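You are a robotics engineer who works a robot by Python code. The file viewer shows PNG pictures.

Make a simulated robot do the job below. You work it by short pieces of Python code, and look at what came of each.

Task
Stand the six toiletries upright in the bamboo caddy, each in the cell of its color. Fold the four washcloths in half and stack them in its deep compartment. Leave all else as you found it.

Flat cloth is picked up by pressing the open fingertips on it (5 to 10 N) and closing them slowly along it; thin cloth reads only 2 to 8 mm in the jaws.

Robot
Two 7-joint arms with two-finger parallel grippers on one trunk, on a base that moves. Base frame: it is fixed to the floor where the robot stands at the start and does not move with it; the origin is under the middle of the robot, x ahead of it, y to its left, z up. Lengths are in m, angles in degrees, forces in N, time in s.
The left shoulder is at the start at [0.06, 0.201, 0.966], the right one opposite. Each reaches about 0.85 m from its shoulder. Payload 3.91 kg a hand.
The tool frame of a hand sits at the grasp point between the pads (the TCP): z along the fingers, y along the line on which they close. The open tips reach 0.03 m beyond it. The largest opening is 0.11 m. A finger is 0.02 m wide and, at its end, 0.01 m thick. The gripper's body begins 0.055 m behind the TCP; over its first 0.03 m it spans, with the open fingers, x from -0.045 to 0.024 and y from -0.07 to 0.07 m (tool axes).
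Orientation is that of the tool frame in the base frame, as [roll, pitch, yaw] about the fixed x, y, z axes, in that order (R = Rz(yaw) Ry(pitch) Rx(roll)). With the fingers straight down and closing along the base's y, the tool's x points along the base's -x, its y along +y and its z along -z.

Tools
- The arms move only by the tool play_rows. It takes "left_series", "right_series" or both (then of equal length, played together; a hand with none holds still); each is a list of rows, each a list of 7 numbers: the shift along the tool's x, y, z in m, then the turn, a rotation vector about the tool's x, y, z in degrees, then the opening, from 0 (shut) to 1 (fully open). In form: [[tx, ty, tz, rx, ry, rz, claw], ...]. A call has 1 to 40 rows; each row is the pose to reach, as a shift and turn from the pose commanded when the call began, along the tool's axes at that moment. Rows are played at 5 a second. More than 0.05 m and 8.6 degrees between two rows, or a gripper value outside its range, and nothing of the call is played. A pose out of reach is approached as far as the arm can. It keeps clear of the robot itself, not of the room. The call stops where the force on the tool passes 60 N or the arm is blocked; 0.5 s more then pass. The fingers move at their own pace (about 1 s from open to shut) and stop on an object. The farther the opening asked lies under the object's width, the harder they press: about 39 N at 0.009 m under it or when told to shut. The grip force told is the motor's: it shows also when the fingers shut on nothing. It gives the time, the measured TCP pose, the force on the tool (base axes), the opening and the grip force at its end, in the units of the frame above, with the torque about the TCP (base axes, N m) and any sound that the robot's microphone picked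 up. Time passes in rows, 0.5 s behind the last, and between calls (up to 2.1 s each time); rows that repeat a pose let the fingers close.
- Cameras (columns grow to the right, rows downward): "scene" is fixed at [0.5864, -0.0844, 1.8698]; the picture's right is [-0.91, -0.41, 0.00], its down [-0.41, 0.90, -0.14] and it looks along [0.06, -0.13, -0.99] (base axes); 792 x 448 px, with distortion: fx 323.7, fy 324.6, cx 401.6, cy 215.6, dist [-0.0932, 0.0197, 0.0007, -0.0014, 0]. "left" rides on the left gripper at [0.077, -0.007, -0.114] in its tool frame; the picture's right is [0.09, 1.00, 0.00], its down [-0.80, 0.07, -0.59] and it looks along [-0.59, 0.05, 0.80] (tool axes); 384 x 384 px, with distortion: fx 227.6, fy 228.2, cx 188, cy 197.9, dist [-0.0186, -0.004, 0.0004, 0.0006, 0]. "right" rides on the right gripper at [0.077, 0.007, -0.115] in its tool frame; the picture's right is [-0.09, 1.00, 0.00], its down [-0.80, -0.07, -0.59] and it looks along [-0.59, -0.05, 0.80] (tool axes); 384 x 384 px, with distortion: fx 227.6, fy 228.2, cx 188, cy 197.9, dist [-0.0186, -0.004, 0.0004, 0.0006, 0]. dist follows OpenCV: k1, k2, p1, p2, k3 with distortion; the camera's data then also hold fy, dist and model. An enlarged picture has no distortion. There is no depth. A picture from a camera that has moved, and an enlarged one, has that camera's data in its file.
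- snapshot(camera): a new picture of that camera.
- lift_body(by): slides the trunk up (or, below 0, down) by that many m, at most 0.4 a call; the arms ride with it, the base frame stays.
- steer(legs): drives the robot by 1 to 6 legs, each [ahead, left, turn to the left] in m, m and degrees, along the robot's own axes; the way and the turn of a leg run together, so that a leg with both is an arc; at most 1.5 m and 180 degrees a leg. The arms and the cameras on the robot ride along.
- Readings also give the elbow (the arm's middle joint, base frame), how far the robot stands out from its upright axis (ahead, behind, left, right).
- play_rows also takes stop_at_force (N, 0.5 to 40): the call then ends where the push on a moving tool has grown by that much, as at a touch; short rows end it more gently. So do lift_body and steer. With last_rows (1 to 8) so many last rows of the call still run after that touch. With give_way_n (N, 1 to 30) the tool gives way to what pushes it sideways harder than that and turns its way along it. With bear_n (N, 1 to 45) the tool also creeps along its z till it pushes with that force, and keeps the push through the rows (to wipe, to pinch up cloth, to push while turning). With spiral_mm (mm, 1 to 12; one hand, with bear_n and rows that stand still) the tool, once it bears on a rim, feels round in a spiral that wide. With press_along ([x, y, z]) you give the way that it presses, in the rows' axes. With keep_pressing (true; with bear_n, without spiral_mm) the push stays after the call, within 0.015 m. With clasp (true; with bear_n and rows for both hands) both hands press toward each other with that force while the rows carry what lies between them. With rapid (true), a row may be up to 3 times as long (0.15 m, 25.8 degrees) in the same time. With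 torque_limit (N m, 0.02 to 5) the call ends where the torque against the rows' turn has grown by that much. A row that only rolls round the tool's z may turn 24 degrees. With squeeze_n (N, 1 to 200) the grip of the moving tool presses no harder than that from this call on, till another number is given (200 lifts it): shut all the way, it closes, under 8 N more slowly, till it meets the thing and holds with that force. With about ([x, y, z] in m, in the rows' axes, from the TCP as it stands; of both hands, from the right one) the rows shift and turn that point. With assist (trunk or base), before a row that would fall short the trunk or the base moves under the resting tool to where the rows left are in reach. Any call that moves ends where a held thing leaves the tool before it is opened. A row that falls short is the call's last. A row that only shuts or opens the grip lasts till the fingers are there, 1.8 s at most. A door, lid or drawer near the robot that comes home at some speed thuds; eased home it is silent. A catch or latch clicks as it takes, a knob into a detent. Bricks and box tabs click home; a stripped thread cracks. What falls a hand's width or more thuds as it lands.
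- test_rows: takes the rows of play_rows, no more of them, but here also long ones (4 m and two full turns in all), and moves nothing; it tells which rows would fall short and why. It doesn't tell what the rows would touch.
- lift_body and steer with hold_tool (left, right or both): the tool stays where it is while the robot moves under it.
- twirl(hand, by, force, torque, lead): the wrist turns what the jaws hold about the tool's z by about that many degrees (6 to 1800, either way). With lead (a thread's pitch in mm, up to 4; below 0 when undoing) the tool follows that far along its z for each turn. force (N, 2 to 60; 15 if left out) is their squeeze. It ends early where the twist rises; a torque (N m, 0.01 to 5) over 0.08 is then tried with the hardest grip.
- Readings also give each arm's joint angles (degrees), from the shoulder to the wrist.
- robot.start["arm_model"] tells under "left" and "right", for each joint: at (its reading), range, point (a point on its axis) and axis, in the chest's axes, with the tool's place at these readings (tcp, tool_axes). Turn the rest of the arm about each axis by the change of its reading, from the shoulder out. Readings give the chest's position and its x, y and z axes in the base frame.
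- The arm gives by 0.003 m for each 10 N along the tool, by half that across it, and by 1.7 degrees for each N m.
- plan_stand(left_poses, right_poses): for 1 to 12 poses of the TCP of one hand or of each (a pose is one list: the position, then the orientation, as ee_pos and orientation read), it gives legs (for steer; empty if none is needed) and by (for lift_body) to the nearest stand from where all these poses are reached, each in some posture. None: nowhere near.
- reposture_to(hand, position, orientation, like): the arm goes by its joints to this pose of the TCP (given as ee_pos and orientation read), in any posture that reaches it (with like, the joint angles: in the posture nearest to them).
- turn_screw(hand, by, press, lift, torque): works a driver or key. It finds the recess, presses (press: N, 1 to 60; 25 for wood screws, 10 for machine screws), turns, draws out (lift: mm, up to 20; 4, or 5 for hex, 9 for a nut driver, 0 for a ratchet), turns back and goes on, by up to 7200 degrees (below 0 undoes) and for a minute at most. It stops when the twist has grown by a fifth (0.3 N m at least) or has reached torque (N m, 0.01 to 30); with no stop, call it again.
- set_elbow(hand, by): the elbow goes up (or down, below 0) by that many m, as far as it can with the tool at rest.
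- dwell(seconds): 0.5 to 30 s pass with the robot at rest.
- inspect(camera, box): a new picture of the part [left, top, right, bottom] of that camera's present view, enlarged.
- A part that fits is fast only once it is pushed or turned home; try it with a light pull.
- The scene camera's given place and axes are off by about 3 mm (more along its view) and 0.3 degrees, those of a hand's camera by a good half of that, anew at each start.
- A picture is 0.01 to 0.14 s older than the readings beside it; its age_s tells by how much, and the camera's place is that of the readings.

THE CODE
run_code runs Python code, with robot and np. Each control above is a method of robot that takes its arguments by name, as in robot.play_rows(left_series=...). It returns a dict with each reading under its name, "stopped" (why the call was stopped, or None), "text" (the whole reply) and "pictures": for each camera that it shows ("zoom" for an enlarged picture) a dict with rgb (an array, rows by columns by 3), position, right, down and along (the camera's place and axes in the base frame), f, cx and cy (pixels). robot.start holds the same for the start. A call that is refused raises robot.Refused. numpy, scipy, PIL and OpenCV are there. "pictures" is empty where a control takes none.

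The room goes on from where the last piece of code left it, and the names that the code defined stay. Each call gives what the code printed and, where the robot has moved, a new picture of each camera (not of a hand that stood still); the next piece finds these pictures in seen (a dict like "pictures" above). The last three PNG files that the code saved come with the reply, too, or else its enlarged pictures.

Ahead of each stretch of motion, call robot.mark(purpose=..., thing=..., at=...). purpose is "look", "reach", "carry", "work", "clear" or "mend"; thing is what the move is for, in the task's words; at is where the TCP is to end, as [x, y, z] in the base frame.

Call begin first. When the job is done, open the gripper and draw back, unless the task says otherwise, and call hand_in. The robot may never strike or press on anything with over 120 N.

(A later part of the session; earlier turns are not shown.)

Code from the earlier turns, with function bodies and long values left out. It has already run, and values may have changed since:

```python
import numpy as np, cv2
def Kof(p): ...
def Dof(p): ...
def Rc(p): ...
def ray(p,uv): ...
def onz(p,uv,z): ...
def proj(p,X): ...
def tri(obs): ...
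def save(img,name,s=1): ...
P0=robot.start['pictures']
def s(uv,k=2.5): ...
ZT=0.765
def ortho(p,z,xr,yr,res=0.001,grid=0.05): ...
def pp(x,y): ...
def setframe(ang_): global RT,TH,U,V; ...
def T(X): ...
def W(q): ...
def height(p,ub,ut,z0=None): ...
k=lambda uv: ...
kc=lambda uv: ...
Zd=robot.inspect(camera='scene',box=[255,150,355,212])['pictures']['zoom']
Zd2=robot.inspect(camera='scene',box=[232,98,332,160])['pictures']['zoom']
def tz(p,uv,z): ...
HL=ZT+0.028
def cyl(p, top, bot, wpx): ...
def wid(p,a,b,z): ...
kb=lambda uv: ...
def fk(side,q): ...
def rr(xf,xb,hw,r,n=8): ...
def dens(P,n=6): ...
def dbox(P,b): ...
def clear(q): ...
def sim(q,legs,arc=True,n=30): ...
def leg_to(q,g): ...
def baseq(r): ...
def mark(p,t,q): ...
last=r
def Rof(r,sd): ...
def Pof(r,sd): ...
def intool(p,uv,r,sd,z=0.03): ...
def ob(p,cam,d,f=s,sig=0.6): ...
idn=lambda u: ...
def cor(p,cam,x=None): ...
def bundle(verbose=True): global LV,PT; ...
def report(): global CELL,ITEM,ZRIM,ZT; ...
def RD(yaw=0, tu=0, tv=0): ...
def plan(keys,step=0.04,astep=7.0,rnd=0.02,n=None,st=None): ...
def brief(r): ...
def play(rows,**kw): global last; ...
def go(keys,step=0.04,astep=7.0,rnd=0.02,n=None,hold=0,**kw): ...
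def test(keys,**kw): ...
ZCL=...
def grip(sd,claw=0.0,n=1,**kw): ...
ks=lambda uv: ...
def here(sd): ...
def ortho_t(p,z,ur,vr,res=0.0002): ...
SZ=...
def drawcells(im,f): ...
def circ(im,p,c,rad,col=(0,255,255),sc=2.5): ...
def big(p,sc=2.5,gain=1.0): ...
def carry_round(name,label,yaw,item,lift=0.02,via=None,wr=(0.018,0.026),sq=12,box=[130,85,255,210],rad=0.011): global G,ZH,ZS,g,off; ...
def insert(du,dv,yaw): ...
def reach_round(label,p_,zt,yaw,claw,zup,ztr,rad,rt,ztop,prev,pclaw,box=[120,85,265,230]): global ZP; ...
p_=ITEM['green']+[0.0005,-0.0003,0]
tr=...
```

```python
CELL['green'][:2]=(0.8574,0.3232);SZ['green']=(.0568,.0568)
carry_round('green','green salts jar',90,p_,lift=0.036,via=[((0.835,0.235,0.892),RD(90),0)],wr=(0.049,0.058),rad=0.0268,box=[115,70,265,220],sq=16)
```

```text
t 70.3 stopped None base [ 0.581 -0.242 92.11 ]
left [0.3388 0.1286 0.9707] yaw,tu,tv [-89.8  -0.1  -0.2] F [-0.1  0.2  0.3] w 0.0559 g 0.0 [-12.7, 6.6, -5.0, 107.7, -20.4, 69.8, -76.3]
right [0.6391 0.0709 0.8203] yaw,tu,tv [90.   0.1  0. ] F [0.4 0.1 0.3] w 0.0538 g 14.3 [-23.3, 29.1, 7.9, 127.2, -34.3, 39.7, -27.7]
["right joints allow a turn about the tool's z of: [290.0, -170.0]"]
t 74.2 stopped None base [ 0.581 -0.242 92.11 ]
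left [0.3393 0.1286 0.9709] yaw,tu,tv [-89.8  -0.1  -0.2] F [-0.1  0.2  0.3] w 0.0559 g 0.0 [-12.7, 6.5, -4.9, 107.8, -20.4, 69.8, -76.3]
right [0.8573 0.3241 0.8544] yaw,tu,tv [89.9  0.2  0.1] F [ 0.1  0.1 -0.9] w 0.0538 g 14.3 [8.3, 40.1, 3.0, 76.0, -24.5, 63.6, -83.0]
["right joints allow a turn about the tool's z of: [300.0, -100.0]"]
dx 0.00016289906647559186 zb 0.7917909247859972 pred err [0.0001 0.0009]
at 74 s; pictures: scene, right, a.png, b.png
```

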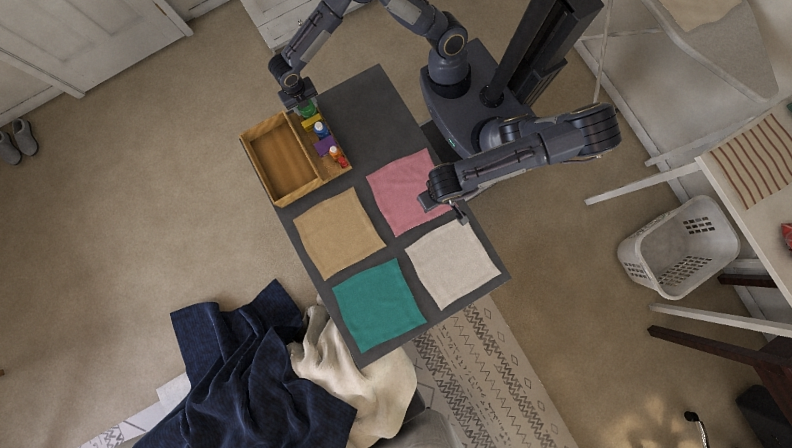

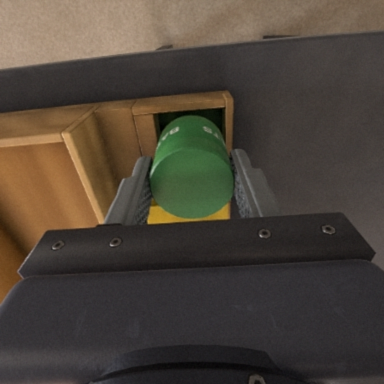

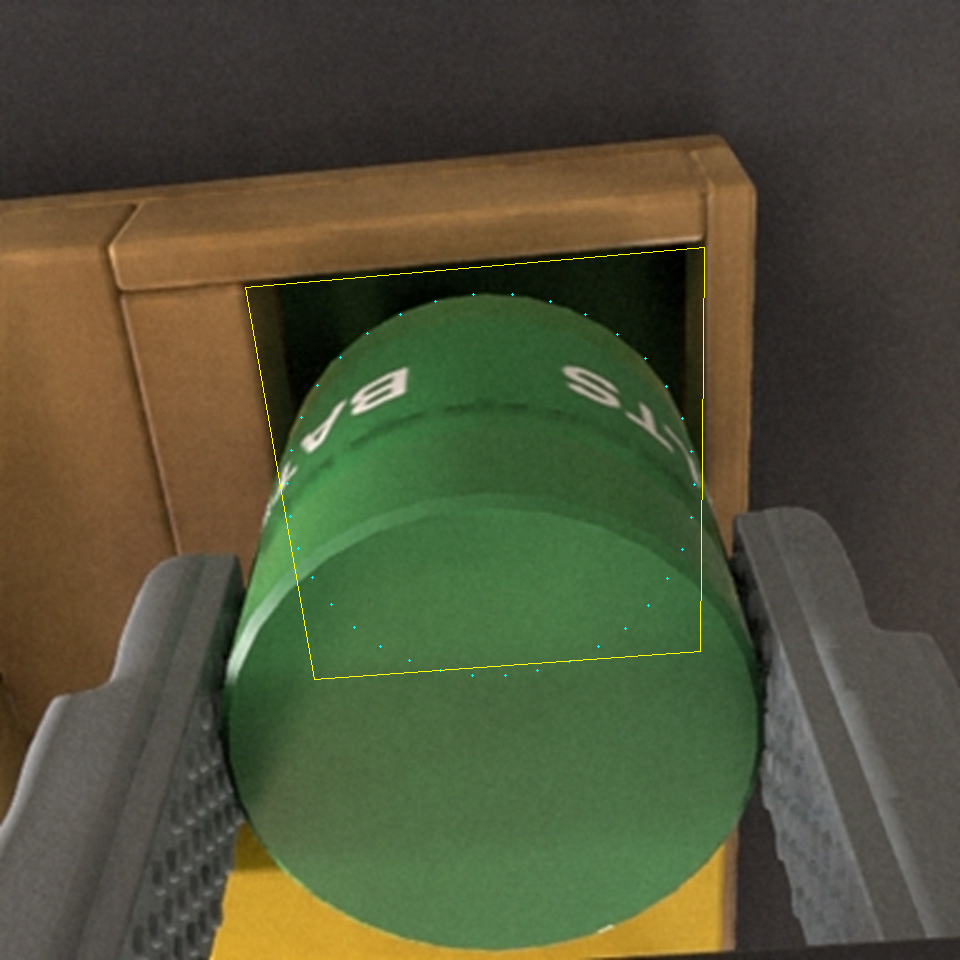

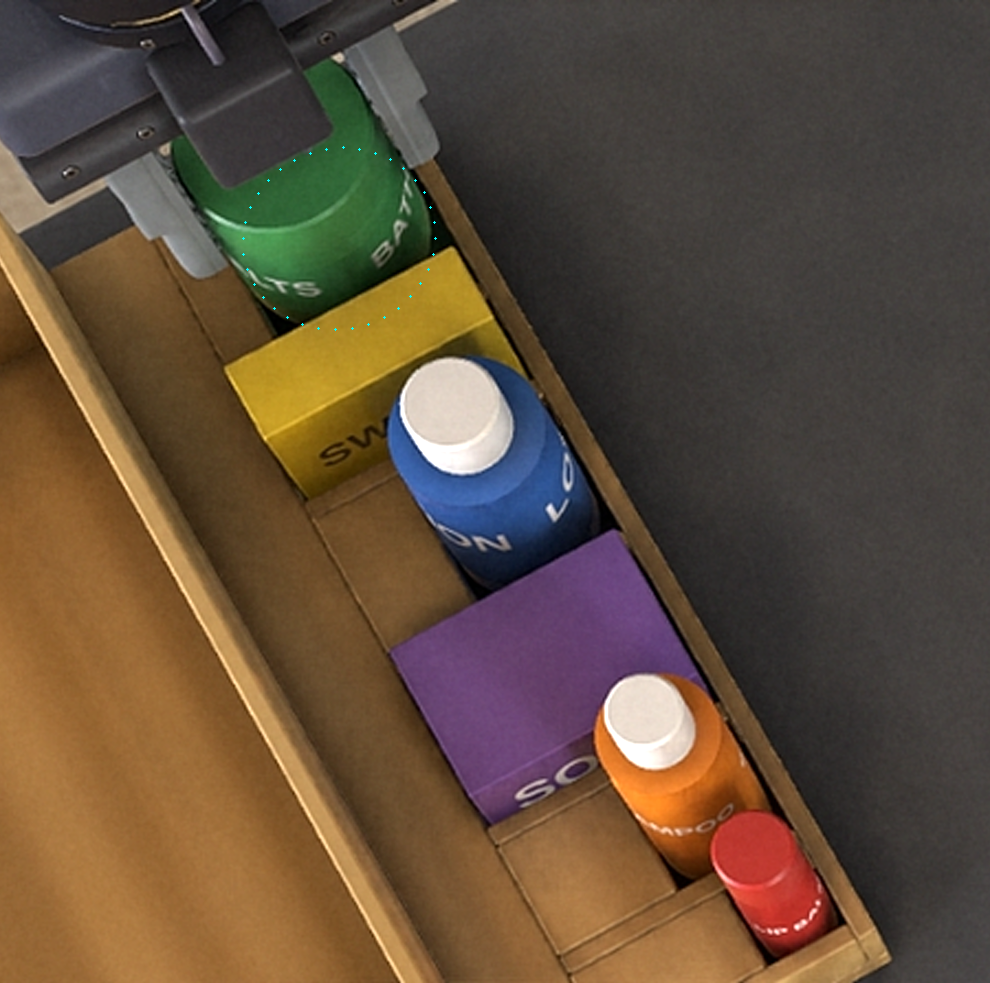

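```python
insert(0.0002,-0.0003,90)
h=here('right');mark('clear','green salts jar',(h[0],h[1],0.91));grip('right',0.63,n=1)
ZCLOTH=ZT+0.004
CORN={}
def cloth_outline(p,seed_uv,z):
    rgb=cv2.GaussianBlur(np.ascontiguousarray(p['rgb']),(5,5),0).astype(float);c=np.median(rgb[seed_uv[1]-20:seed_uv[1]+20,seed_uv[0]-20:seed_uv[0]+20].reshape(-1,3),0)
    bg=np.array([58,55,54.]);t=((rgb-bg)@(c-bg))/((c-bg)@(c-bg));res_=np.linalg.norm(rgb-bg-t[...,None]*(c-bg),axis=2)
    m=((t>0.5)&(res_<45)).astype(np.uint8);n,lab=cv2.connectedComponents(m);m=(lab==lab[seed_uv[1],seed_uv[0]]).astype(np.uint8)
    ct=max(cv2.findContours(m,cv2.RETR_EXTERNAL,cv2.CHAIN_APPROX_NONE)[0],key=len)[:,0]
    return np.array([tz(p,u.astype(float),z) for u in ct[::2]])
OUT={}
for n,p in ZCL.items():
    o=cloth_outline(cor(p,'scene'),(396,223),ZCLOTH);OUT[n]=o;m=o.mean(0)
    CORN[n]=np.array([o[np.argmax((o-m)@np.array(d))] for d in[(-1,-1),(1,-1),(1,1),(-1,1)]]);c=CORN[n]
    print(n,c.round(3).tolist(),'mid',c.mean(0),'sides',np.linalg.norm(c-np.roll(c,-1,0),axis=1),'ang',np.degrees(np.arctan2(*((c[1]+c[2]-c[0]-c[3])[::-1]))).round(1))
im,f=ortho_t(cor(P0['scene'],'scene'),ZCLOTH,(-0.02,0.94),(-0.02,0.62),0.0008)
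for n,o in OUT.items(): cv2.polylines(im,[np.array([f(*x) for x in o])],True,(255,255,0),1)
save(im,'a.png')
ZD=robot.inspect(camera='right',box=[0,90,140,230])['pictures']['zoom'];save(ZD['rgb'],'b.png',2.5)
```

```text
t 76.3 stopped stopped in row 8 (right hand): the force on the tool changed by as much as was asked; the commanded pose now lies on the row's line, as far along as the tool got base [ 0.581 -0.242 92.11 ]
left [0.3393 0.1287 0.9707] yaw,tu,tv [-89.8  -0.1  -0.2] F [-0.2  0.1  0.1] w 0.0559 g 0.1 [-12.7, 6.5, -4.9, 107.8, -20.4, 69.8, -76.3]
right [0.8572 0.3232 0.828 ] yaw,tu,tv [89.9  0.2 -0. ] F [0.5 0.2 0.3] w 0.0538 g 14.6 [9.1, 42.2, 2.5, 77.4, -25.1, 60.1, -82.5]
["right joints allow a turn about the tool's z of: [300.0, -100.0]", "stopped in row 8 (right hand): the force on the tool changed by as much as was asked; the commanded pose now lies on the row's line, as far along as the tool got"]
bottom above table 0.007699999999999929
t 77.0 stopped None base [ 0.581 -0.242 92.11 ]
left [0.3392 0.1287 0.9709] yaw,tu,tv [-89.8  -0.1  -0.2] F [-0.2  0.1  0.1] w 0.0559 g 0.1 [-12.7, 6.5, -4.9, 107.8, -20.4, 69.8, -76.3]
right [0.8577 0.3236 0.8281] yaw,tu,tv [89.9  0.1  0.1] F [ 0.1 -0.1  0.8] w 0.0697 g 0.1 [9.1, 42.3, 2.5, 77.1, -25.0, 60.2, -82.6]
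["right joints allow a turn about the tool's z of: [300.0, -100.0]"]
pink [[0.304, 0.037], [0.541, 0.024], [0.556, 0.265], [0.319, 0.277]] mid [0.4301 0.1509] sides [0.2381 0.2411 0.2375 0.2406] ang -3.1
white [[0.033, 0.028], [0.27, 0.032], [0.268, 0.272], [0.031, 0.269]] mid [0.1504 0.1504] sides [0.2377 0.2404 0.2364 0.2415] ang 0.9
tan [[0.31, 0.32], [0.549, 0.321], [0.551, 0.561], [0.313, 0.561]] mid [0.4309 0.4408] sides [0.2386 0.2398 0.2385 0.2409] ang -0.0
teal [[0.022, 0.33], [0.259, 0.313], [0.278, 0.553], [0.041, 0.569]] mid [0.1501 0.4412] sides [0.2381 0.2401 0.2376 0.2393] ang -3.9
at 77 s; pictures: scene, right, a.png, b.png
```

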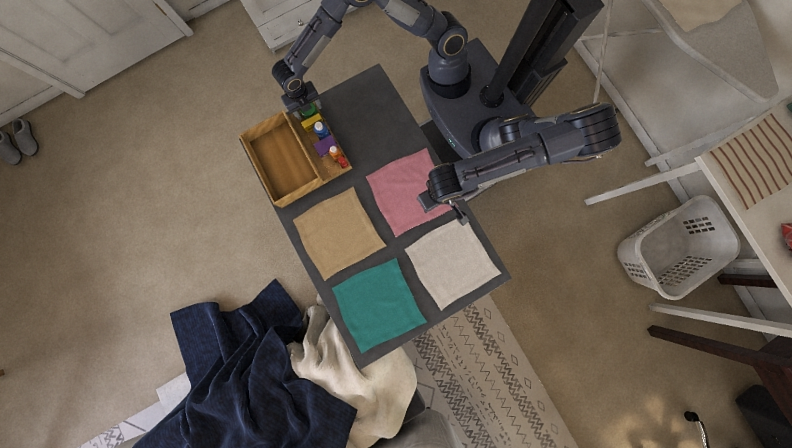

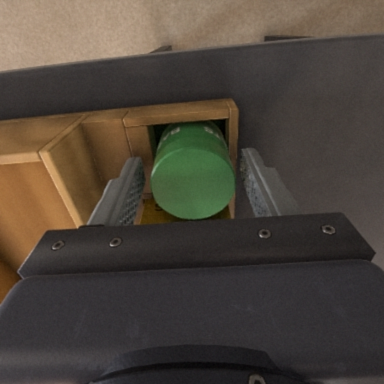

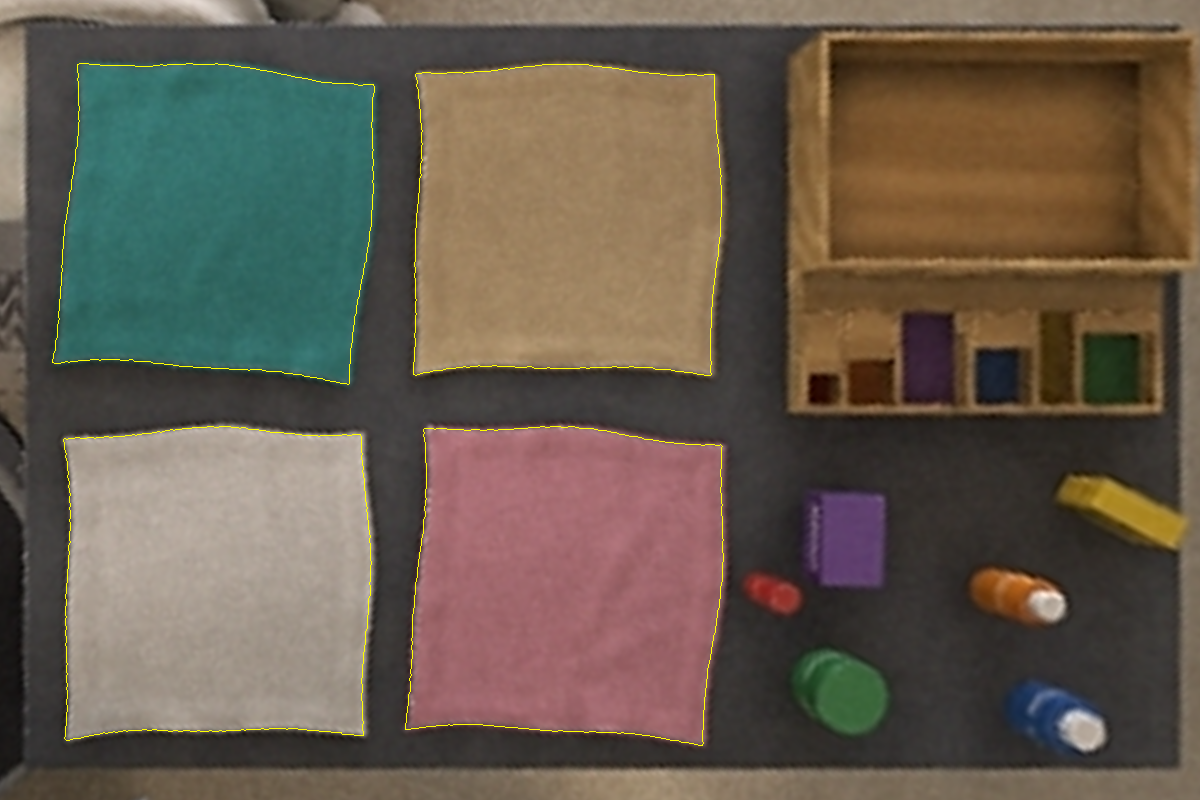

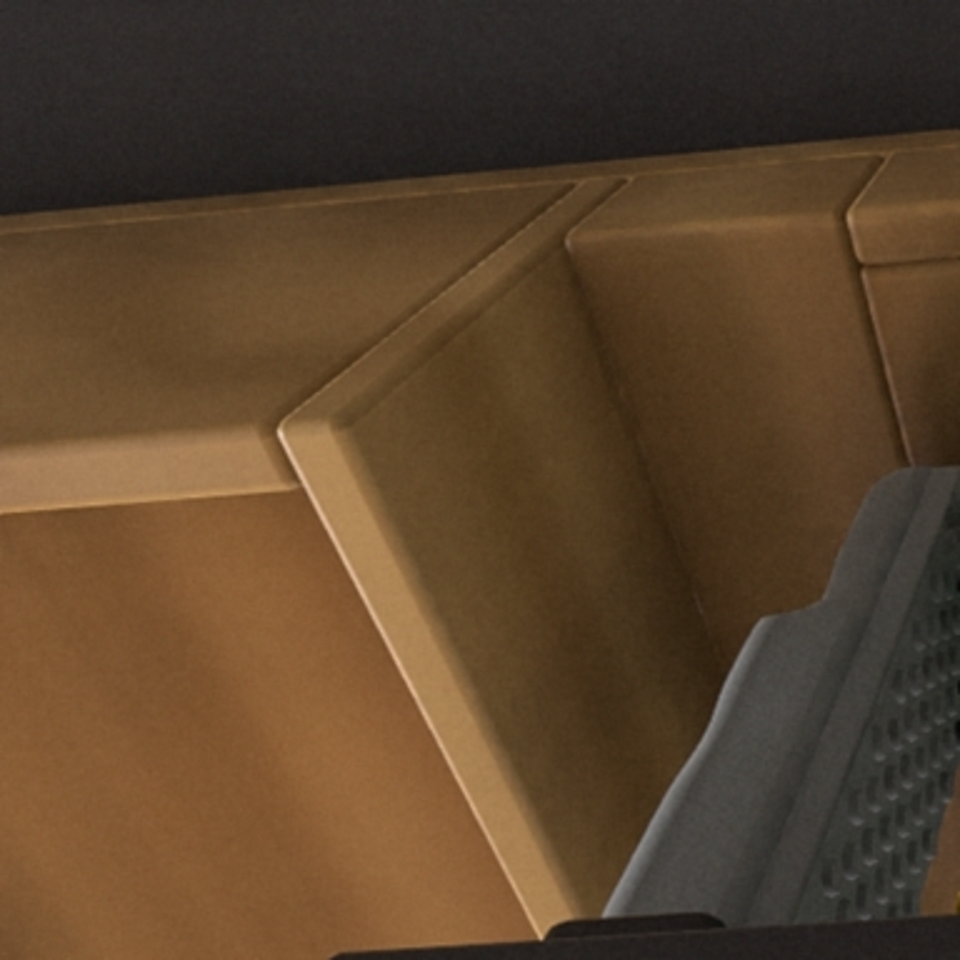

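```python
ZA=robot.inspect(camera='left',box=[0,70,160,230])['pictures']['zoom'];save(big(ZA,2.5,1.4),'a.png')
ZB=robot.inspect(camera='scene',box=[405,50,505,190])['pictures']['zoom'];save(big(ZB,2.2,1.6)[:,480:1260],'b.png')
ZF=robot.inspect(camera='right',box=[215,130,315,230])['pictures']['zoom'];save(big(ZF,2.5,1.3),'c.png')
print(last['chest position'],last['trunk travel left (down, up)'])
p=cor(ZD,'right');p2=cor(Zd2,'scene')
print('rim corner',[T(tri([(p,s((300,489))),(p2,k((646,175)))])[0])],tri([(p,s((300,489))),(p2,k((646,175)))])[1])
```

```text
[0.5534, -0.7239, 0.9657] [-0.41, 0.18]
rim corner [array([0.8867, 0.4047, 0.8312])] [0.0004, 0.0004]
at 77 s; pictures: a.png, b.png, c.png
```

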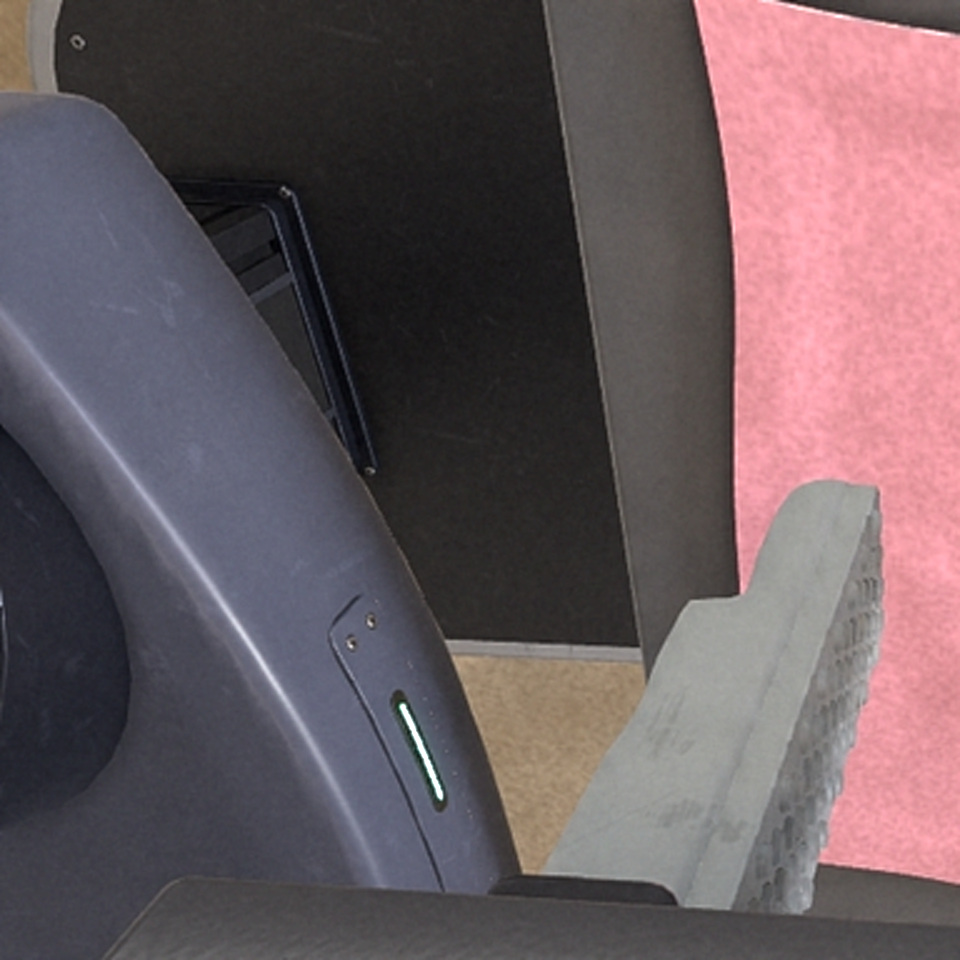

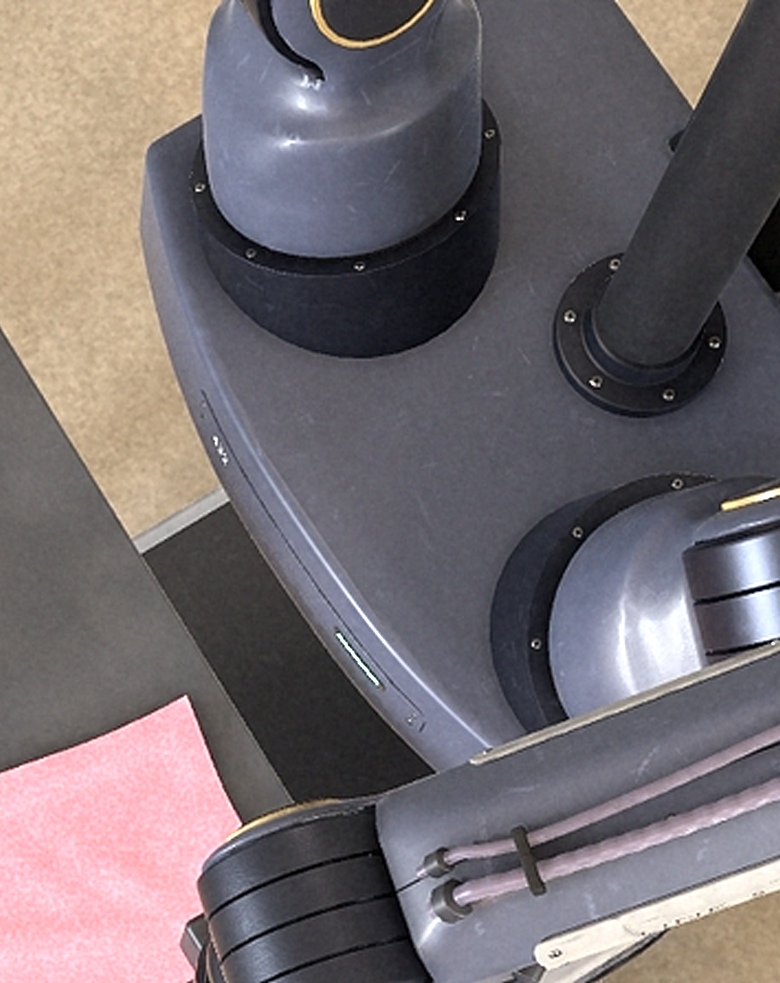

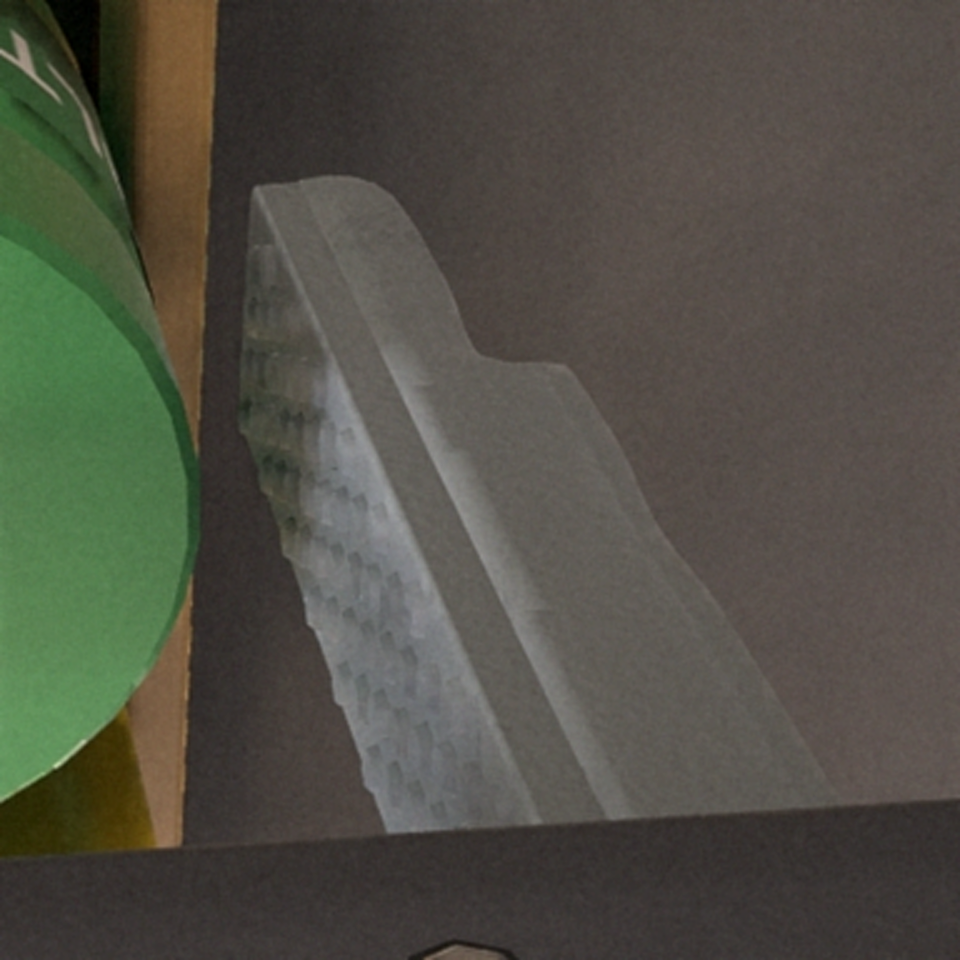

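```python
pa=cor(ZA,'left');pb=cor(ZB,'scene');kB=lambda uv:s((uv[0]+480,uv[1]),2.2)
for a_,b_ in [((402,706),(378,684)),((441,799),(337,634)),((371,621),(410,721))]:
    X,e=tri([(pa,s(a_)),(pb,kB(b_))]);print(T(X),e)
# lower edge: silhouette in the left camera against the vertical front face
X=T(tri([(pa,s((402,706))),(pb,kB((378,684)))])[0])
for uv in [(455,665),(480,745)]:
    o,d=ray(pa,s(uv));o=T(o);d=d@RT
    for dv in (0,-0.005,-0.01): print(dv,o+d*(X[1]+dv-o[1])/d[1])
print('column collar',T(onz(pa,s((287,190)),0.265)),T(onz(pa,s((372,470)),0.265)))
pf=cor(ZF,'right');R=Rof(last,'right')
for uv in [(255,186),(385,190),(475,352),(568,367),(660,530),(835,798),(540,820)]:
    o,d=ray(pf,s(uv));o=(o-Pof(last,'right'))@R;d=d@R;q=o+d*(0.009-o[0])/d[0];print(round(q[1]-last['right_width']/2,4),round(0.03-q[2],4))
```

```text
[ 0.4976 -0.0704  0.7559] [0.0009, 0.0009]
[ 0.5323 -0.0663  0.7555] [0.0012, 0.0012]
[ 0.473  -0.0764  0.7495] [0.0008, 0.0008]
0 [ 0.5036 -0.0704  0.7231]
-0.005 [ 0.5099 -0.0754  0.7138]
-0.01 [ 0.5162 -0.0804  0.7044]
0 [ 0.5372 -0.0704  0.7199]
-0.005 [ 0.5444 -0.0754  0.7104]
-0.01 [ 0.5516 -0.0804  0.701 ]
column collar [ 0.4912 -0.3449  0.265 ] [ 0.6642 -0.3385  0.265 ]
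0.0021 -0.004
0.0111 -0.0017
0.011 0.023
0.016 0.0258
0.0155 0.0444
0.0158 0.0676
0.0021 0.0679
at 77 s; pictures: none, as the robot has not moved
```

```python
HALF=0.085
def midline(n):
    c=CORN[n];m=c.mean(0);e=c[1]+c[2]-c[0]-c[3];e/=np.linalg.norm(e);f=np.array([-e[1],e[0]]);q=(OUT[n]-m)@np.array([e,f]).T
    xs=np.linspace(-.105,.105,15);mid=[]
    for x in xs:
        w=q[np.abs(q[:,0]-x)<.004];mid.append((w[w[:,1]>.1,1].mean()+w[w[:,1]<-.1,1].mean())/2)
    b,a=np.polyfit(xs,mid,1);a*=0.7;b*=0.7
    L=m-HALF*e+(a-b*HALF)*f;R=m+HALF*e+(a+b*HALF)*f
    return L,R,np.degrees(np.arctan2(*(R-L)[::-1]))
ML={n:midline(n) for n in CORN};print(ML)
Lp,Rp,an=ML['pink'];ZP0=ZT+0.004+0.003+0.03;h=here('right');hl=here('left')
keys={'right':[((h[0],h[1],0.905),RD(90),0.63),((0.70,0.215,0.91),RD(90+an),0.5),((Rp[0]+0.004,Rp[1],0.86),RD(90+an),0.45),((Rp[0],Rp[1],ZP0),RD(90+an),0.45)],
      'left':[((hl[0],hl[1]+0.003,0.955),RD(-90),0.48),((Lp[0],Lp[1]-0.01,0.91),RD(-90+an),0.45),((Lp[0],Lp[1],0.86),RD(-90+an),0.45),((Lp[0],Lp[1],ZP0),RD(-90+an),0.45)]}
tr=robot.test_rows(**plan(keys));print(tr['text']);assert 'every row' in tr['text']
mark('reach','pink washcloth',(Rp[0],Rp[1],ZP0))
go(keys,step=0.04,rnd=0.015)
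ZS=robot.inspect(camera='scene',box=[285,95,360,175])['pictures']['zoom'];save(ZS['rgb'][:,170:620],'b.png',2.2)
```

```text
{'pink': (array([0.3454, 0.1586]), array([0.5151, 0.1487]), np.float64(-3.3548260366987597)), 'white': (array([0.0654, 0.1526]), array([0.2354, 0.1545]), np.float64(0.6379855002348297)), 'tan': (array([0.3459, 0.4443]), array([0.5159, 0.4432]), np.float64(-0.35957202675115757)), 'teal': (array([0.0655, 0.4503]), array([0.2351, 0.4376]), np.float64(-4.297594629821844))}
every row is in reach
t 80.8 stopped None base [ 0.581 -0.242 92.11 ]
left [0.3448 0.1584 0.7945] yaw,tu,tv [-93.1  -0.1   0.1] F [-1.  -0.3  2.3] w 0.0499 g 0.2 [-5.8, 30.1, -8.6, 114.7, -26.4, 38.0, -75.5]
right [0.5155 0.1469 0.7937] yaw,tu,tv [86.8  0.1 -0.3] F [2.  1.2 4.5] w 0.0497 g 0.1 [-32.5, 50.6, 6.1, 100.0, -29.7, 46.2, -23.9]
["left joints allow a turn about the tool's z of: [120.0, -320.0]", "right joints allow a turn about the tool's z of: [260.0, -170.0]"]
at 81 s; pictures: scene, right, left, b.png
```

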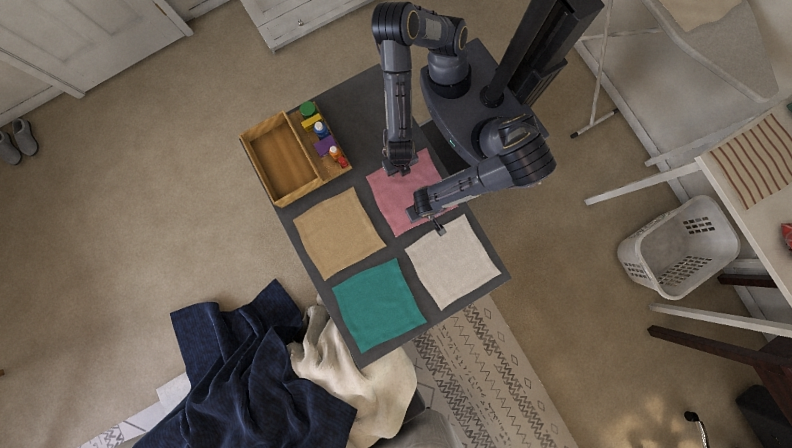

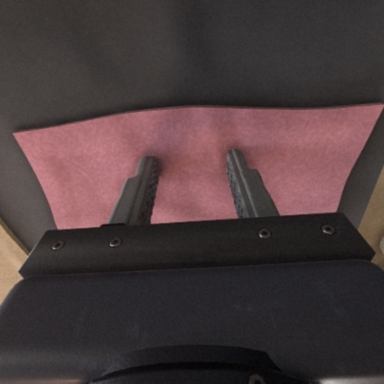

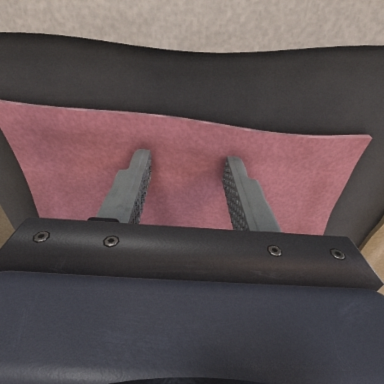

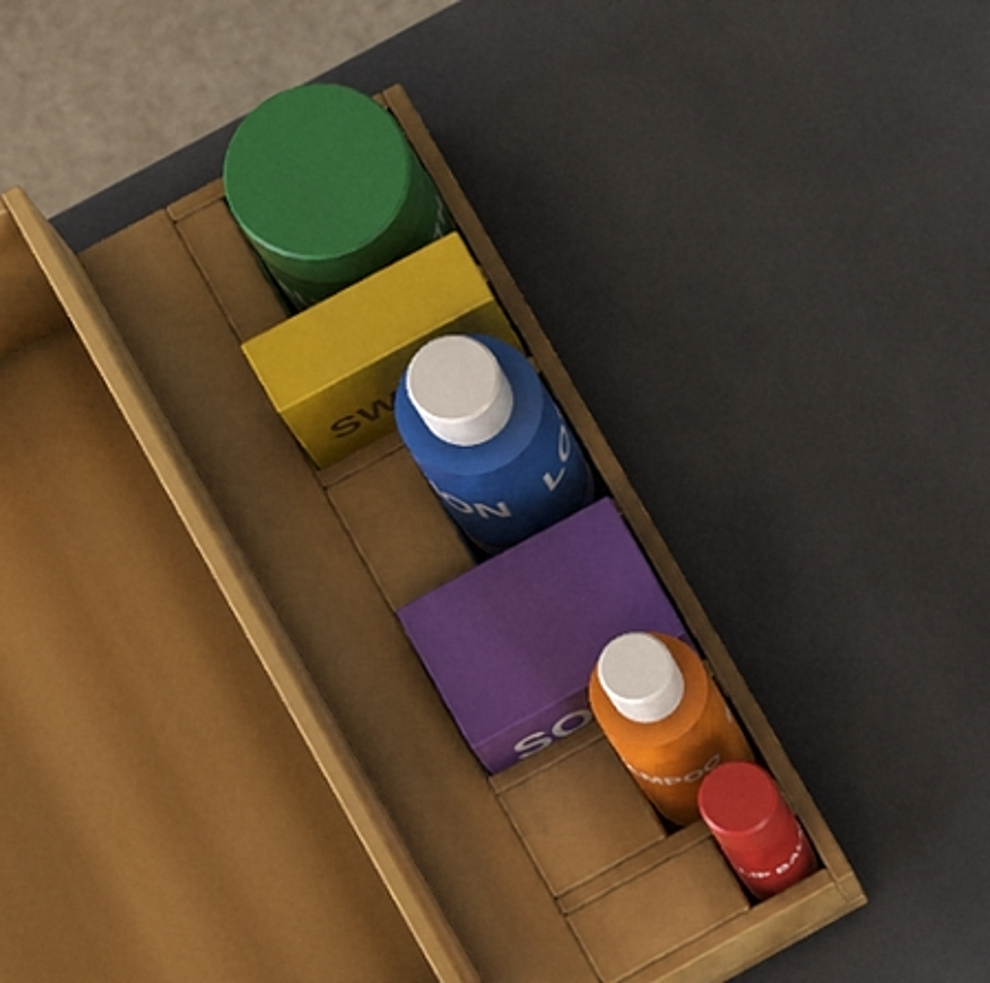

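```python
def pinch(c0=0.45,force=7,pre=3):
    cl=[c0]*pre+list(np.linspace(c0,0,int(round(c0/0.05))+1)[1:])+[0,0]
    rows=[[0,0,0,0,0,0,float(c)] for c in cl]
    return play({'left_series':rows,'right_series':rows},bear_n=force,squeeze_n=200)
mark('work','pink washcloth',here('right'))
pinch()
def both(boxL=[0,40,384,240],boxR=[0,40,384,240],name='a.png'):
    global HL,HR
    HL=robot.inspect(camera='left',box=boxL)['pictures']['zoom'];HR=robot.inspect(camera='right',box=boxR)['pictures']['zoom']
    save(np.hstack([big(HL,2,1.2),big(HR,2,1.2)]),name)
both([110,70,270,230],[110,70,270,230])
ZS=robot.inspect(camera='scene',box=[355,135,475,245])['pictures']['zoom'];save(ZS['rgb'][:,150:650],'b.png',2)
```

```text
t 90.7 stopped None base [ 0.581 -0.242 92.11 ]
left [0.3455 0.1583 0.7939] yaw,tu,tv [-93.3   0.1  -0.1] F [ 1.5 -1.1  7.6] w 0.0081 g 9.1 [-5.6, 30.1, -8.4, 114.7, -26.5, 37.6, -75.6]
right [0.5145 0.1465 0.7939] yaw,tu,tv [86.9 -0.  -0.1] F [-1.2  0.1  5.3] w 0.0055 g 29.1 [-32.4, 50.6, 6.3, 99.9, -29.5, 46.2, -24.1]
["left joints allow a turn about the tool's z of: [120.0, -320.0]", "right joints allow a turn about the tool's z of: [260.0, -170.0]"]
at 91 s; pictures: scene, right, left, a.png, b.png
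```

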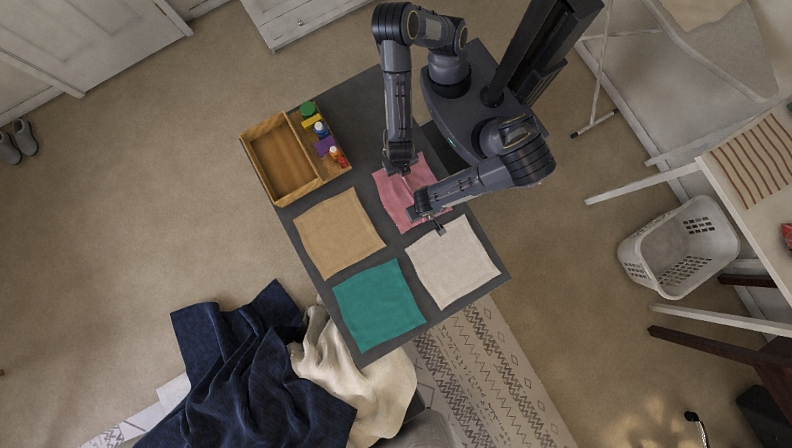

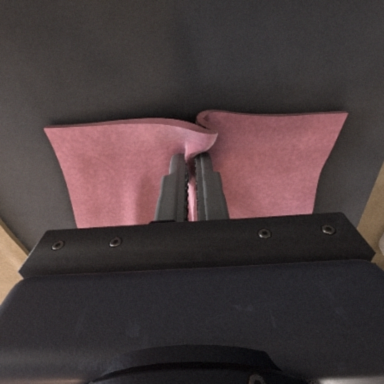

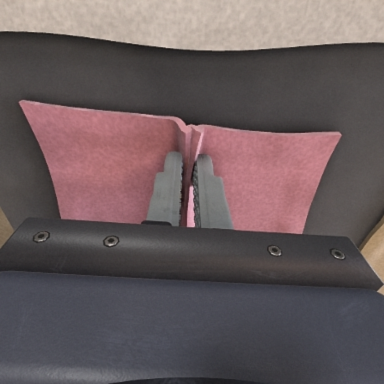

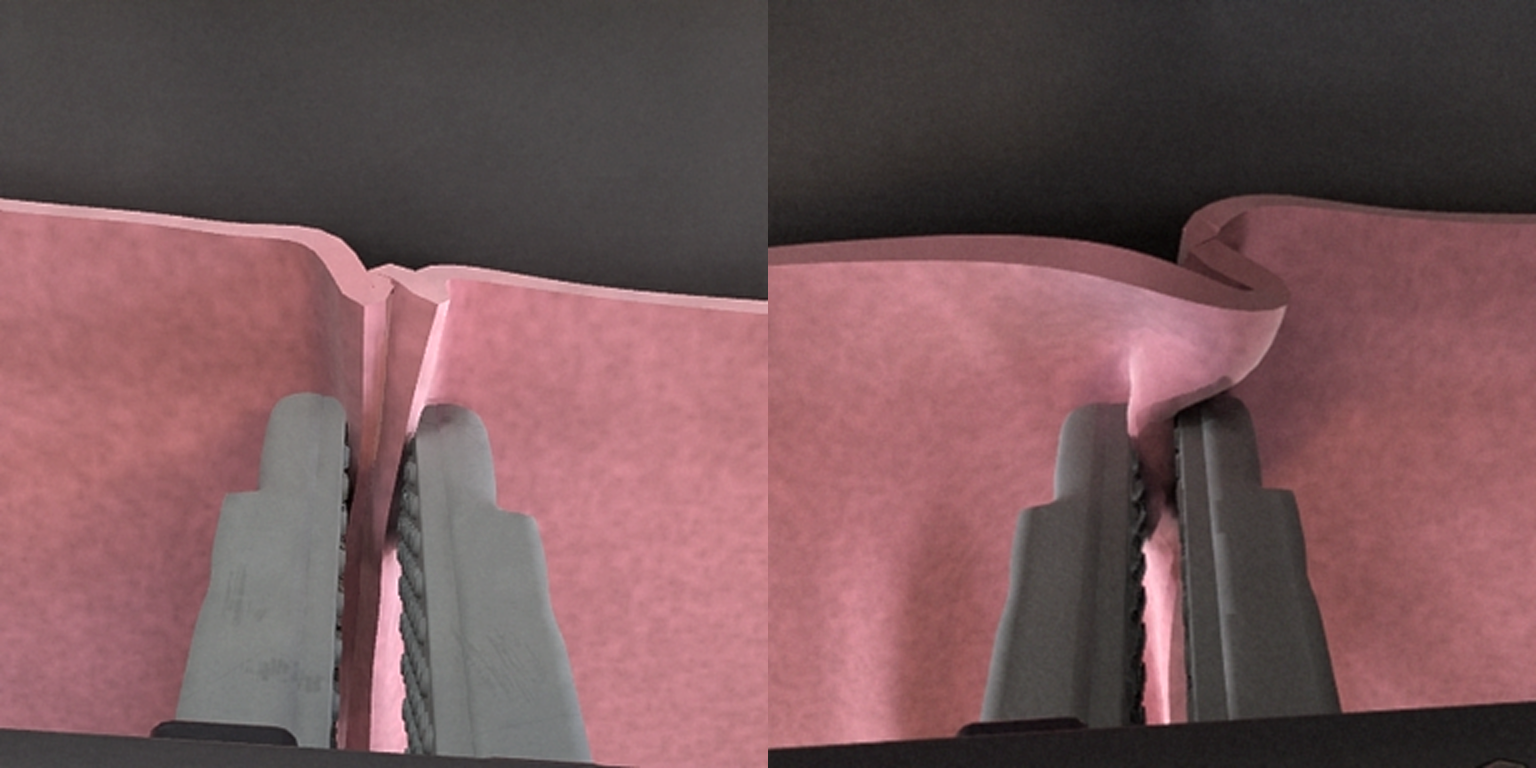

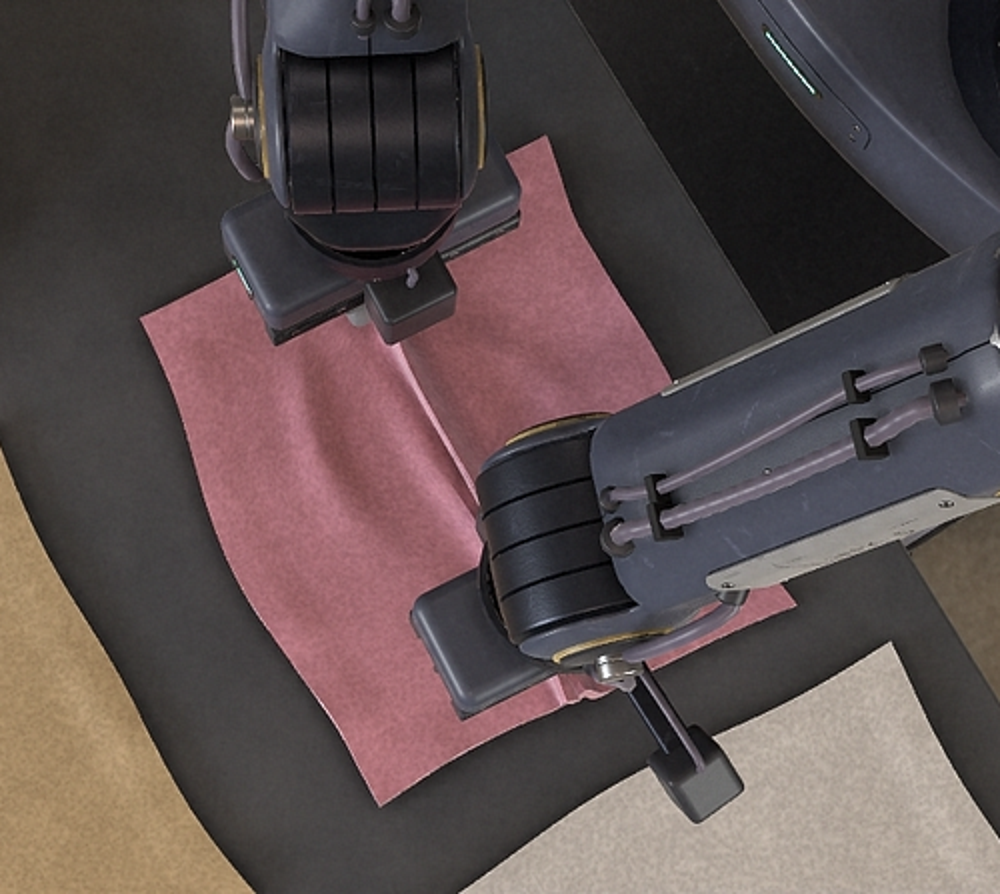

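```python
zc=ZT+0.005
for sd,uvs in (('left',[(20,101),(341,133)]),('right',[(44,126),(348,112)])):
    print(sd,[(tz(cor(seen[sd],sd),u,zc)-here(sd)[:2]).round(4) for u in uvs])
h=here('right');mark('work','pink washcloth',(h[0],h[1],h[2]+0.13))
last=robot.lift_body(by=0.13);brief(last);print(last['chest position'],last['trunk travel left (down, up)'])
both([90,60,290,260],[90,60,290,260])
ZS=robot.inspect(camera='scene',box=[355,135,475,245])['pictures']['zoom'];save(ZS['rgb'][:,150:650],'b.png',2)
```

```text
left [array([-0.0422, -0.1012]), array([-0.0277,  0.0964])]
right [array([0.0429, 0.0918]), array([ 0.0246, -0.104 ])]
t 92.8 stopped None base [ 0.581 -0.242 92.11 ]
left [0.3449 0.1585 0.921 ] yaw,tu,tv [-93.3   0.1  -0. ] F [2.5 0.2 0.1] w 0.0078 g 8.1 [-5.4, 30.4, -8.3, 114.9, -26.9, 37.2, -75.3]
right [0.5153 0.1471 0.9209] yaw,tu,tv [86.8 -0.1 -0.2] F [-2.  -0.5  0.2] w 0.0047 g 26.6 [-32.4, 50.8, 6.1, 100.0, -29.6, 45.9, -24.1]
[0.5528, -0.7232, 1.0956] [-0.54, 0.05]
at 95 s; pictures: scene, right, left, a.png, b.png
```

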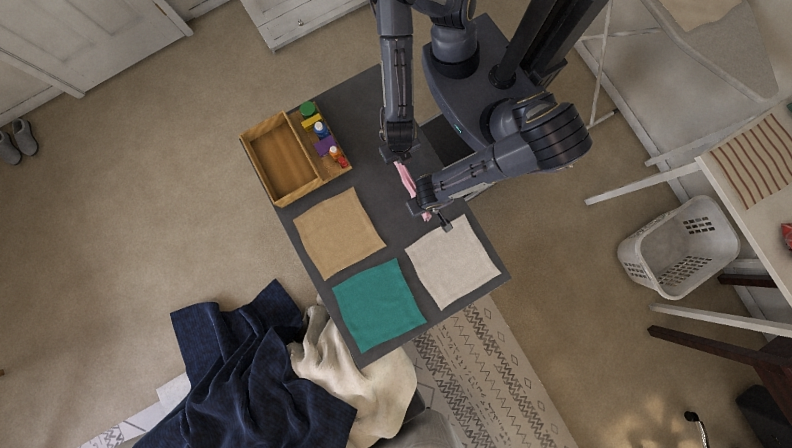

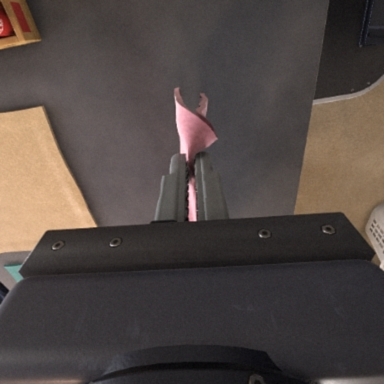

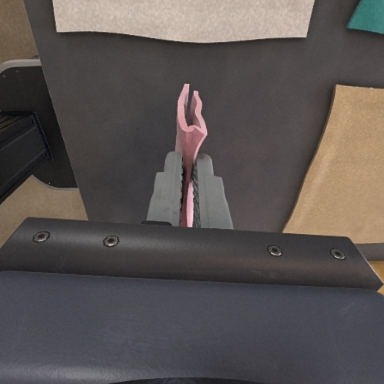

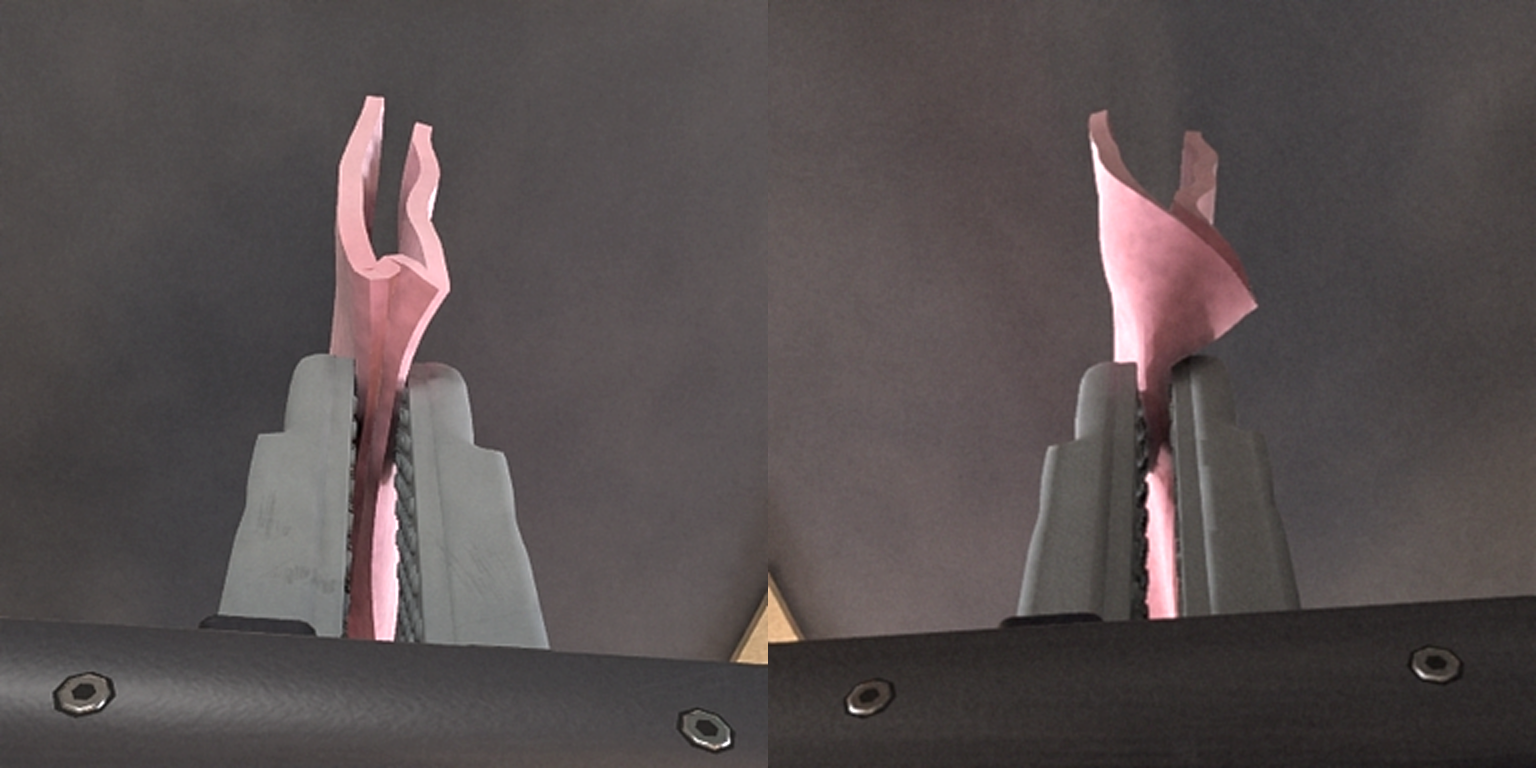

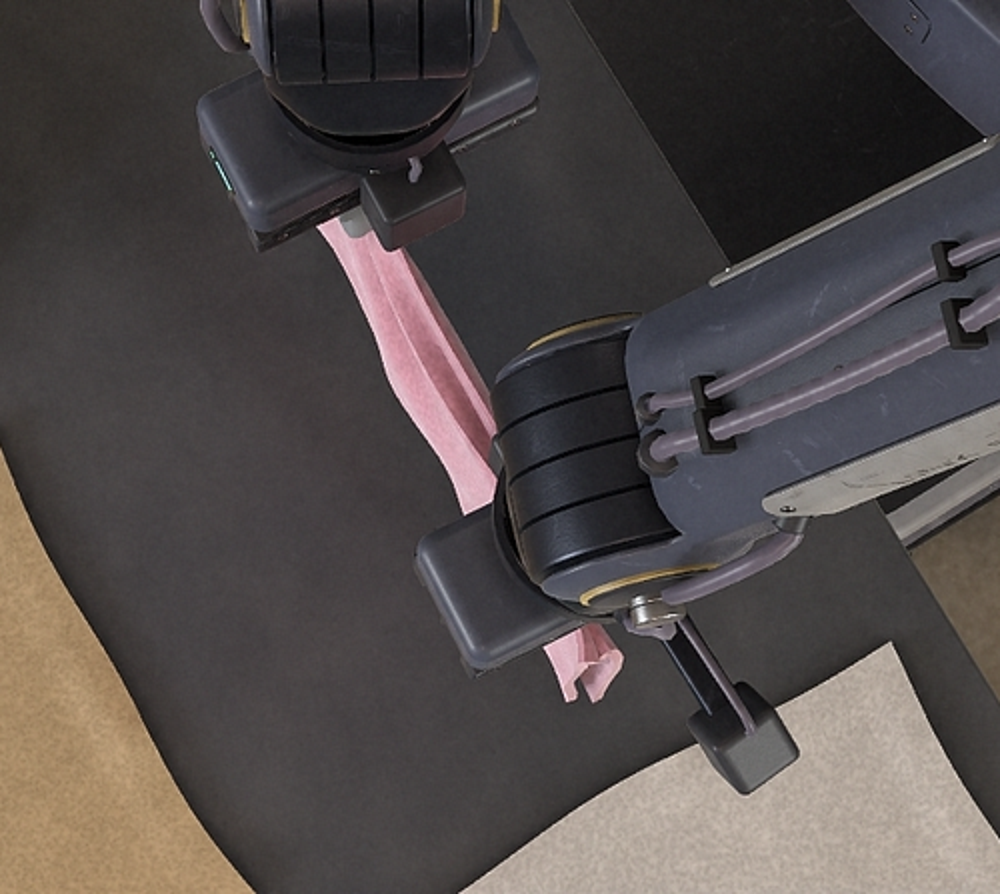

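```python
ZDR=0.8312
DC=np.array([tz(cor(Zd,'scene'),k((794,323)),ZDR),tz(cor(Zd2,'scene'),k((646,175)),ZDR),tz(cor(Zd2,'scene'),k((175,426)),ZDR),tz(cor(Zd,'scene'),k((292,599)),ZDR)]);print(DC)
lg=leg_to(baseq(last),np.array([0.56,-0.14,np.pi/2]));print(lg)
S=sim(baseq(last),[lg]);print(np.array([clear(q) for q in S]).min(0))
mark('carry','pink washcloth',(0.51,0.25,0.921))
last=robot.steer(legs=[lg]);brief(last)
```

```text
[[0.6151 0.4044]
 [0.887  0.405 ]
 [0.8868 0.5691]
 [0.6154 0.5686]]
[0.10197615671548221, 0.018916035034730928, -2.1103715278847264]
[0.     0.0519 0.4436]
t 96.4 stopped None base [ 0.561 -0.14  90.11 ]
left [0.339  0.2695 0.921 ] yaw,tu,tv [-95.3   0.    0. ] F [ 1.5 -0.   0.1] w 0.0078 g 8.0 [-5.4, 30.4, -8.3, 114.9, -26.8, 37.3, -75.3]
right [0.5084 0.2521 0.9216] yaw,tu,tv [84.8 -0.1 -0.2] F [-1.5 -0.1  0. ] w 0.0047 g 26.4 [-32.4, 50.8, 6.2, 99.9, -29.6, 46.1, -24.1]
at 97 s; pictures: scene, right, left
```

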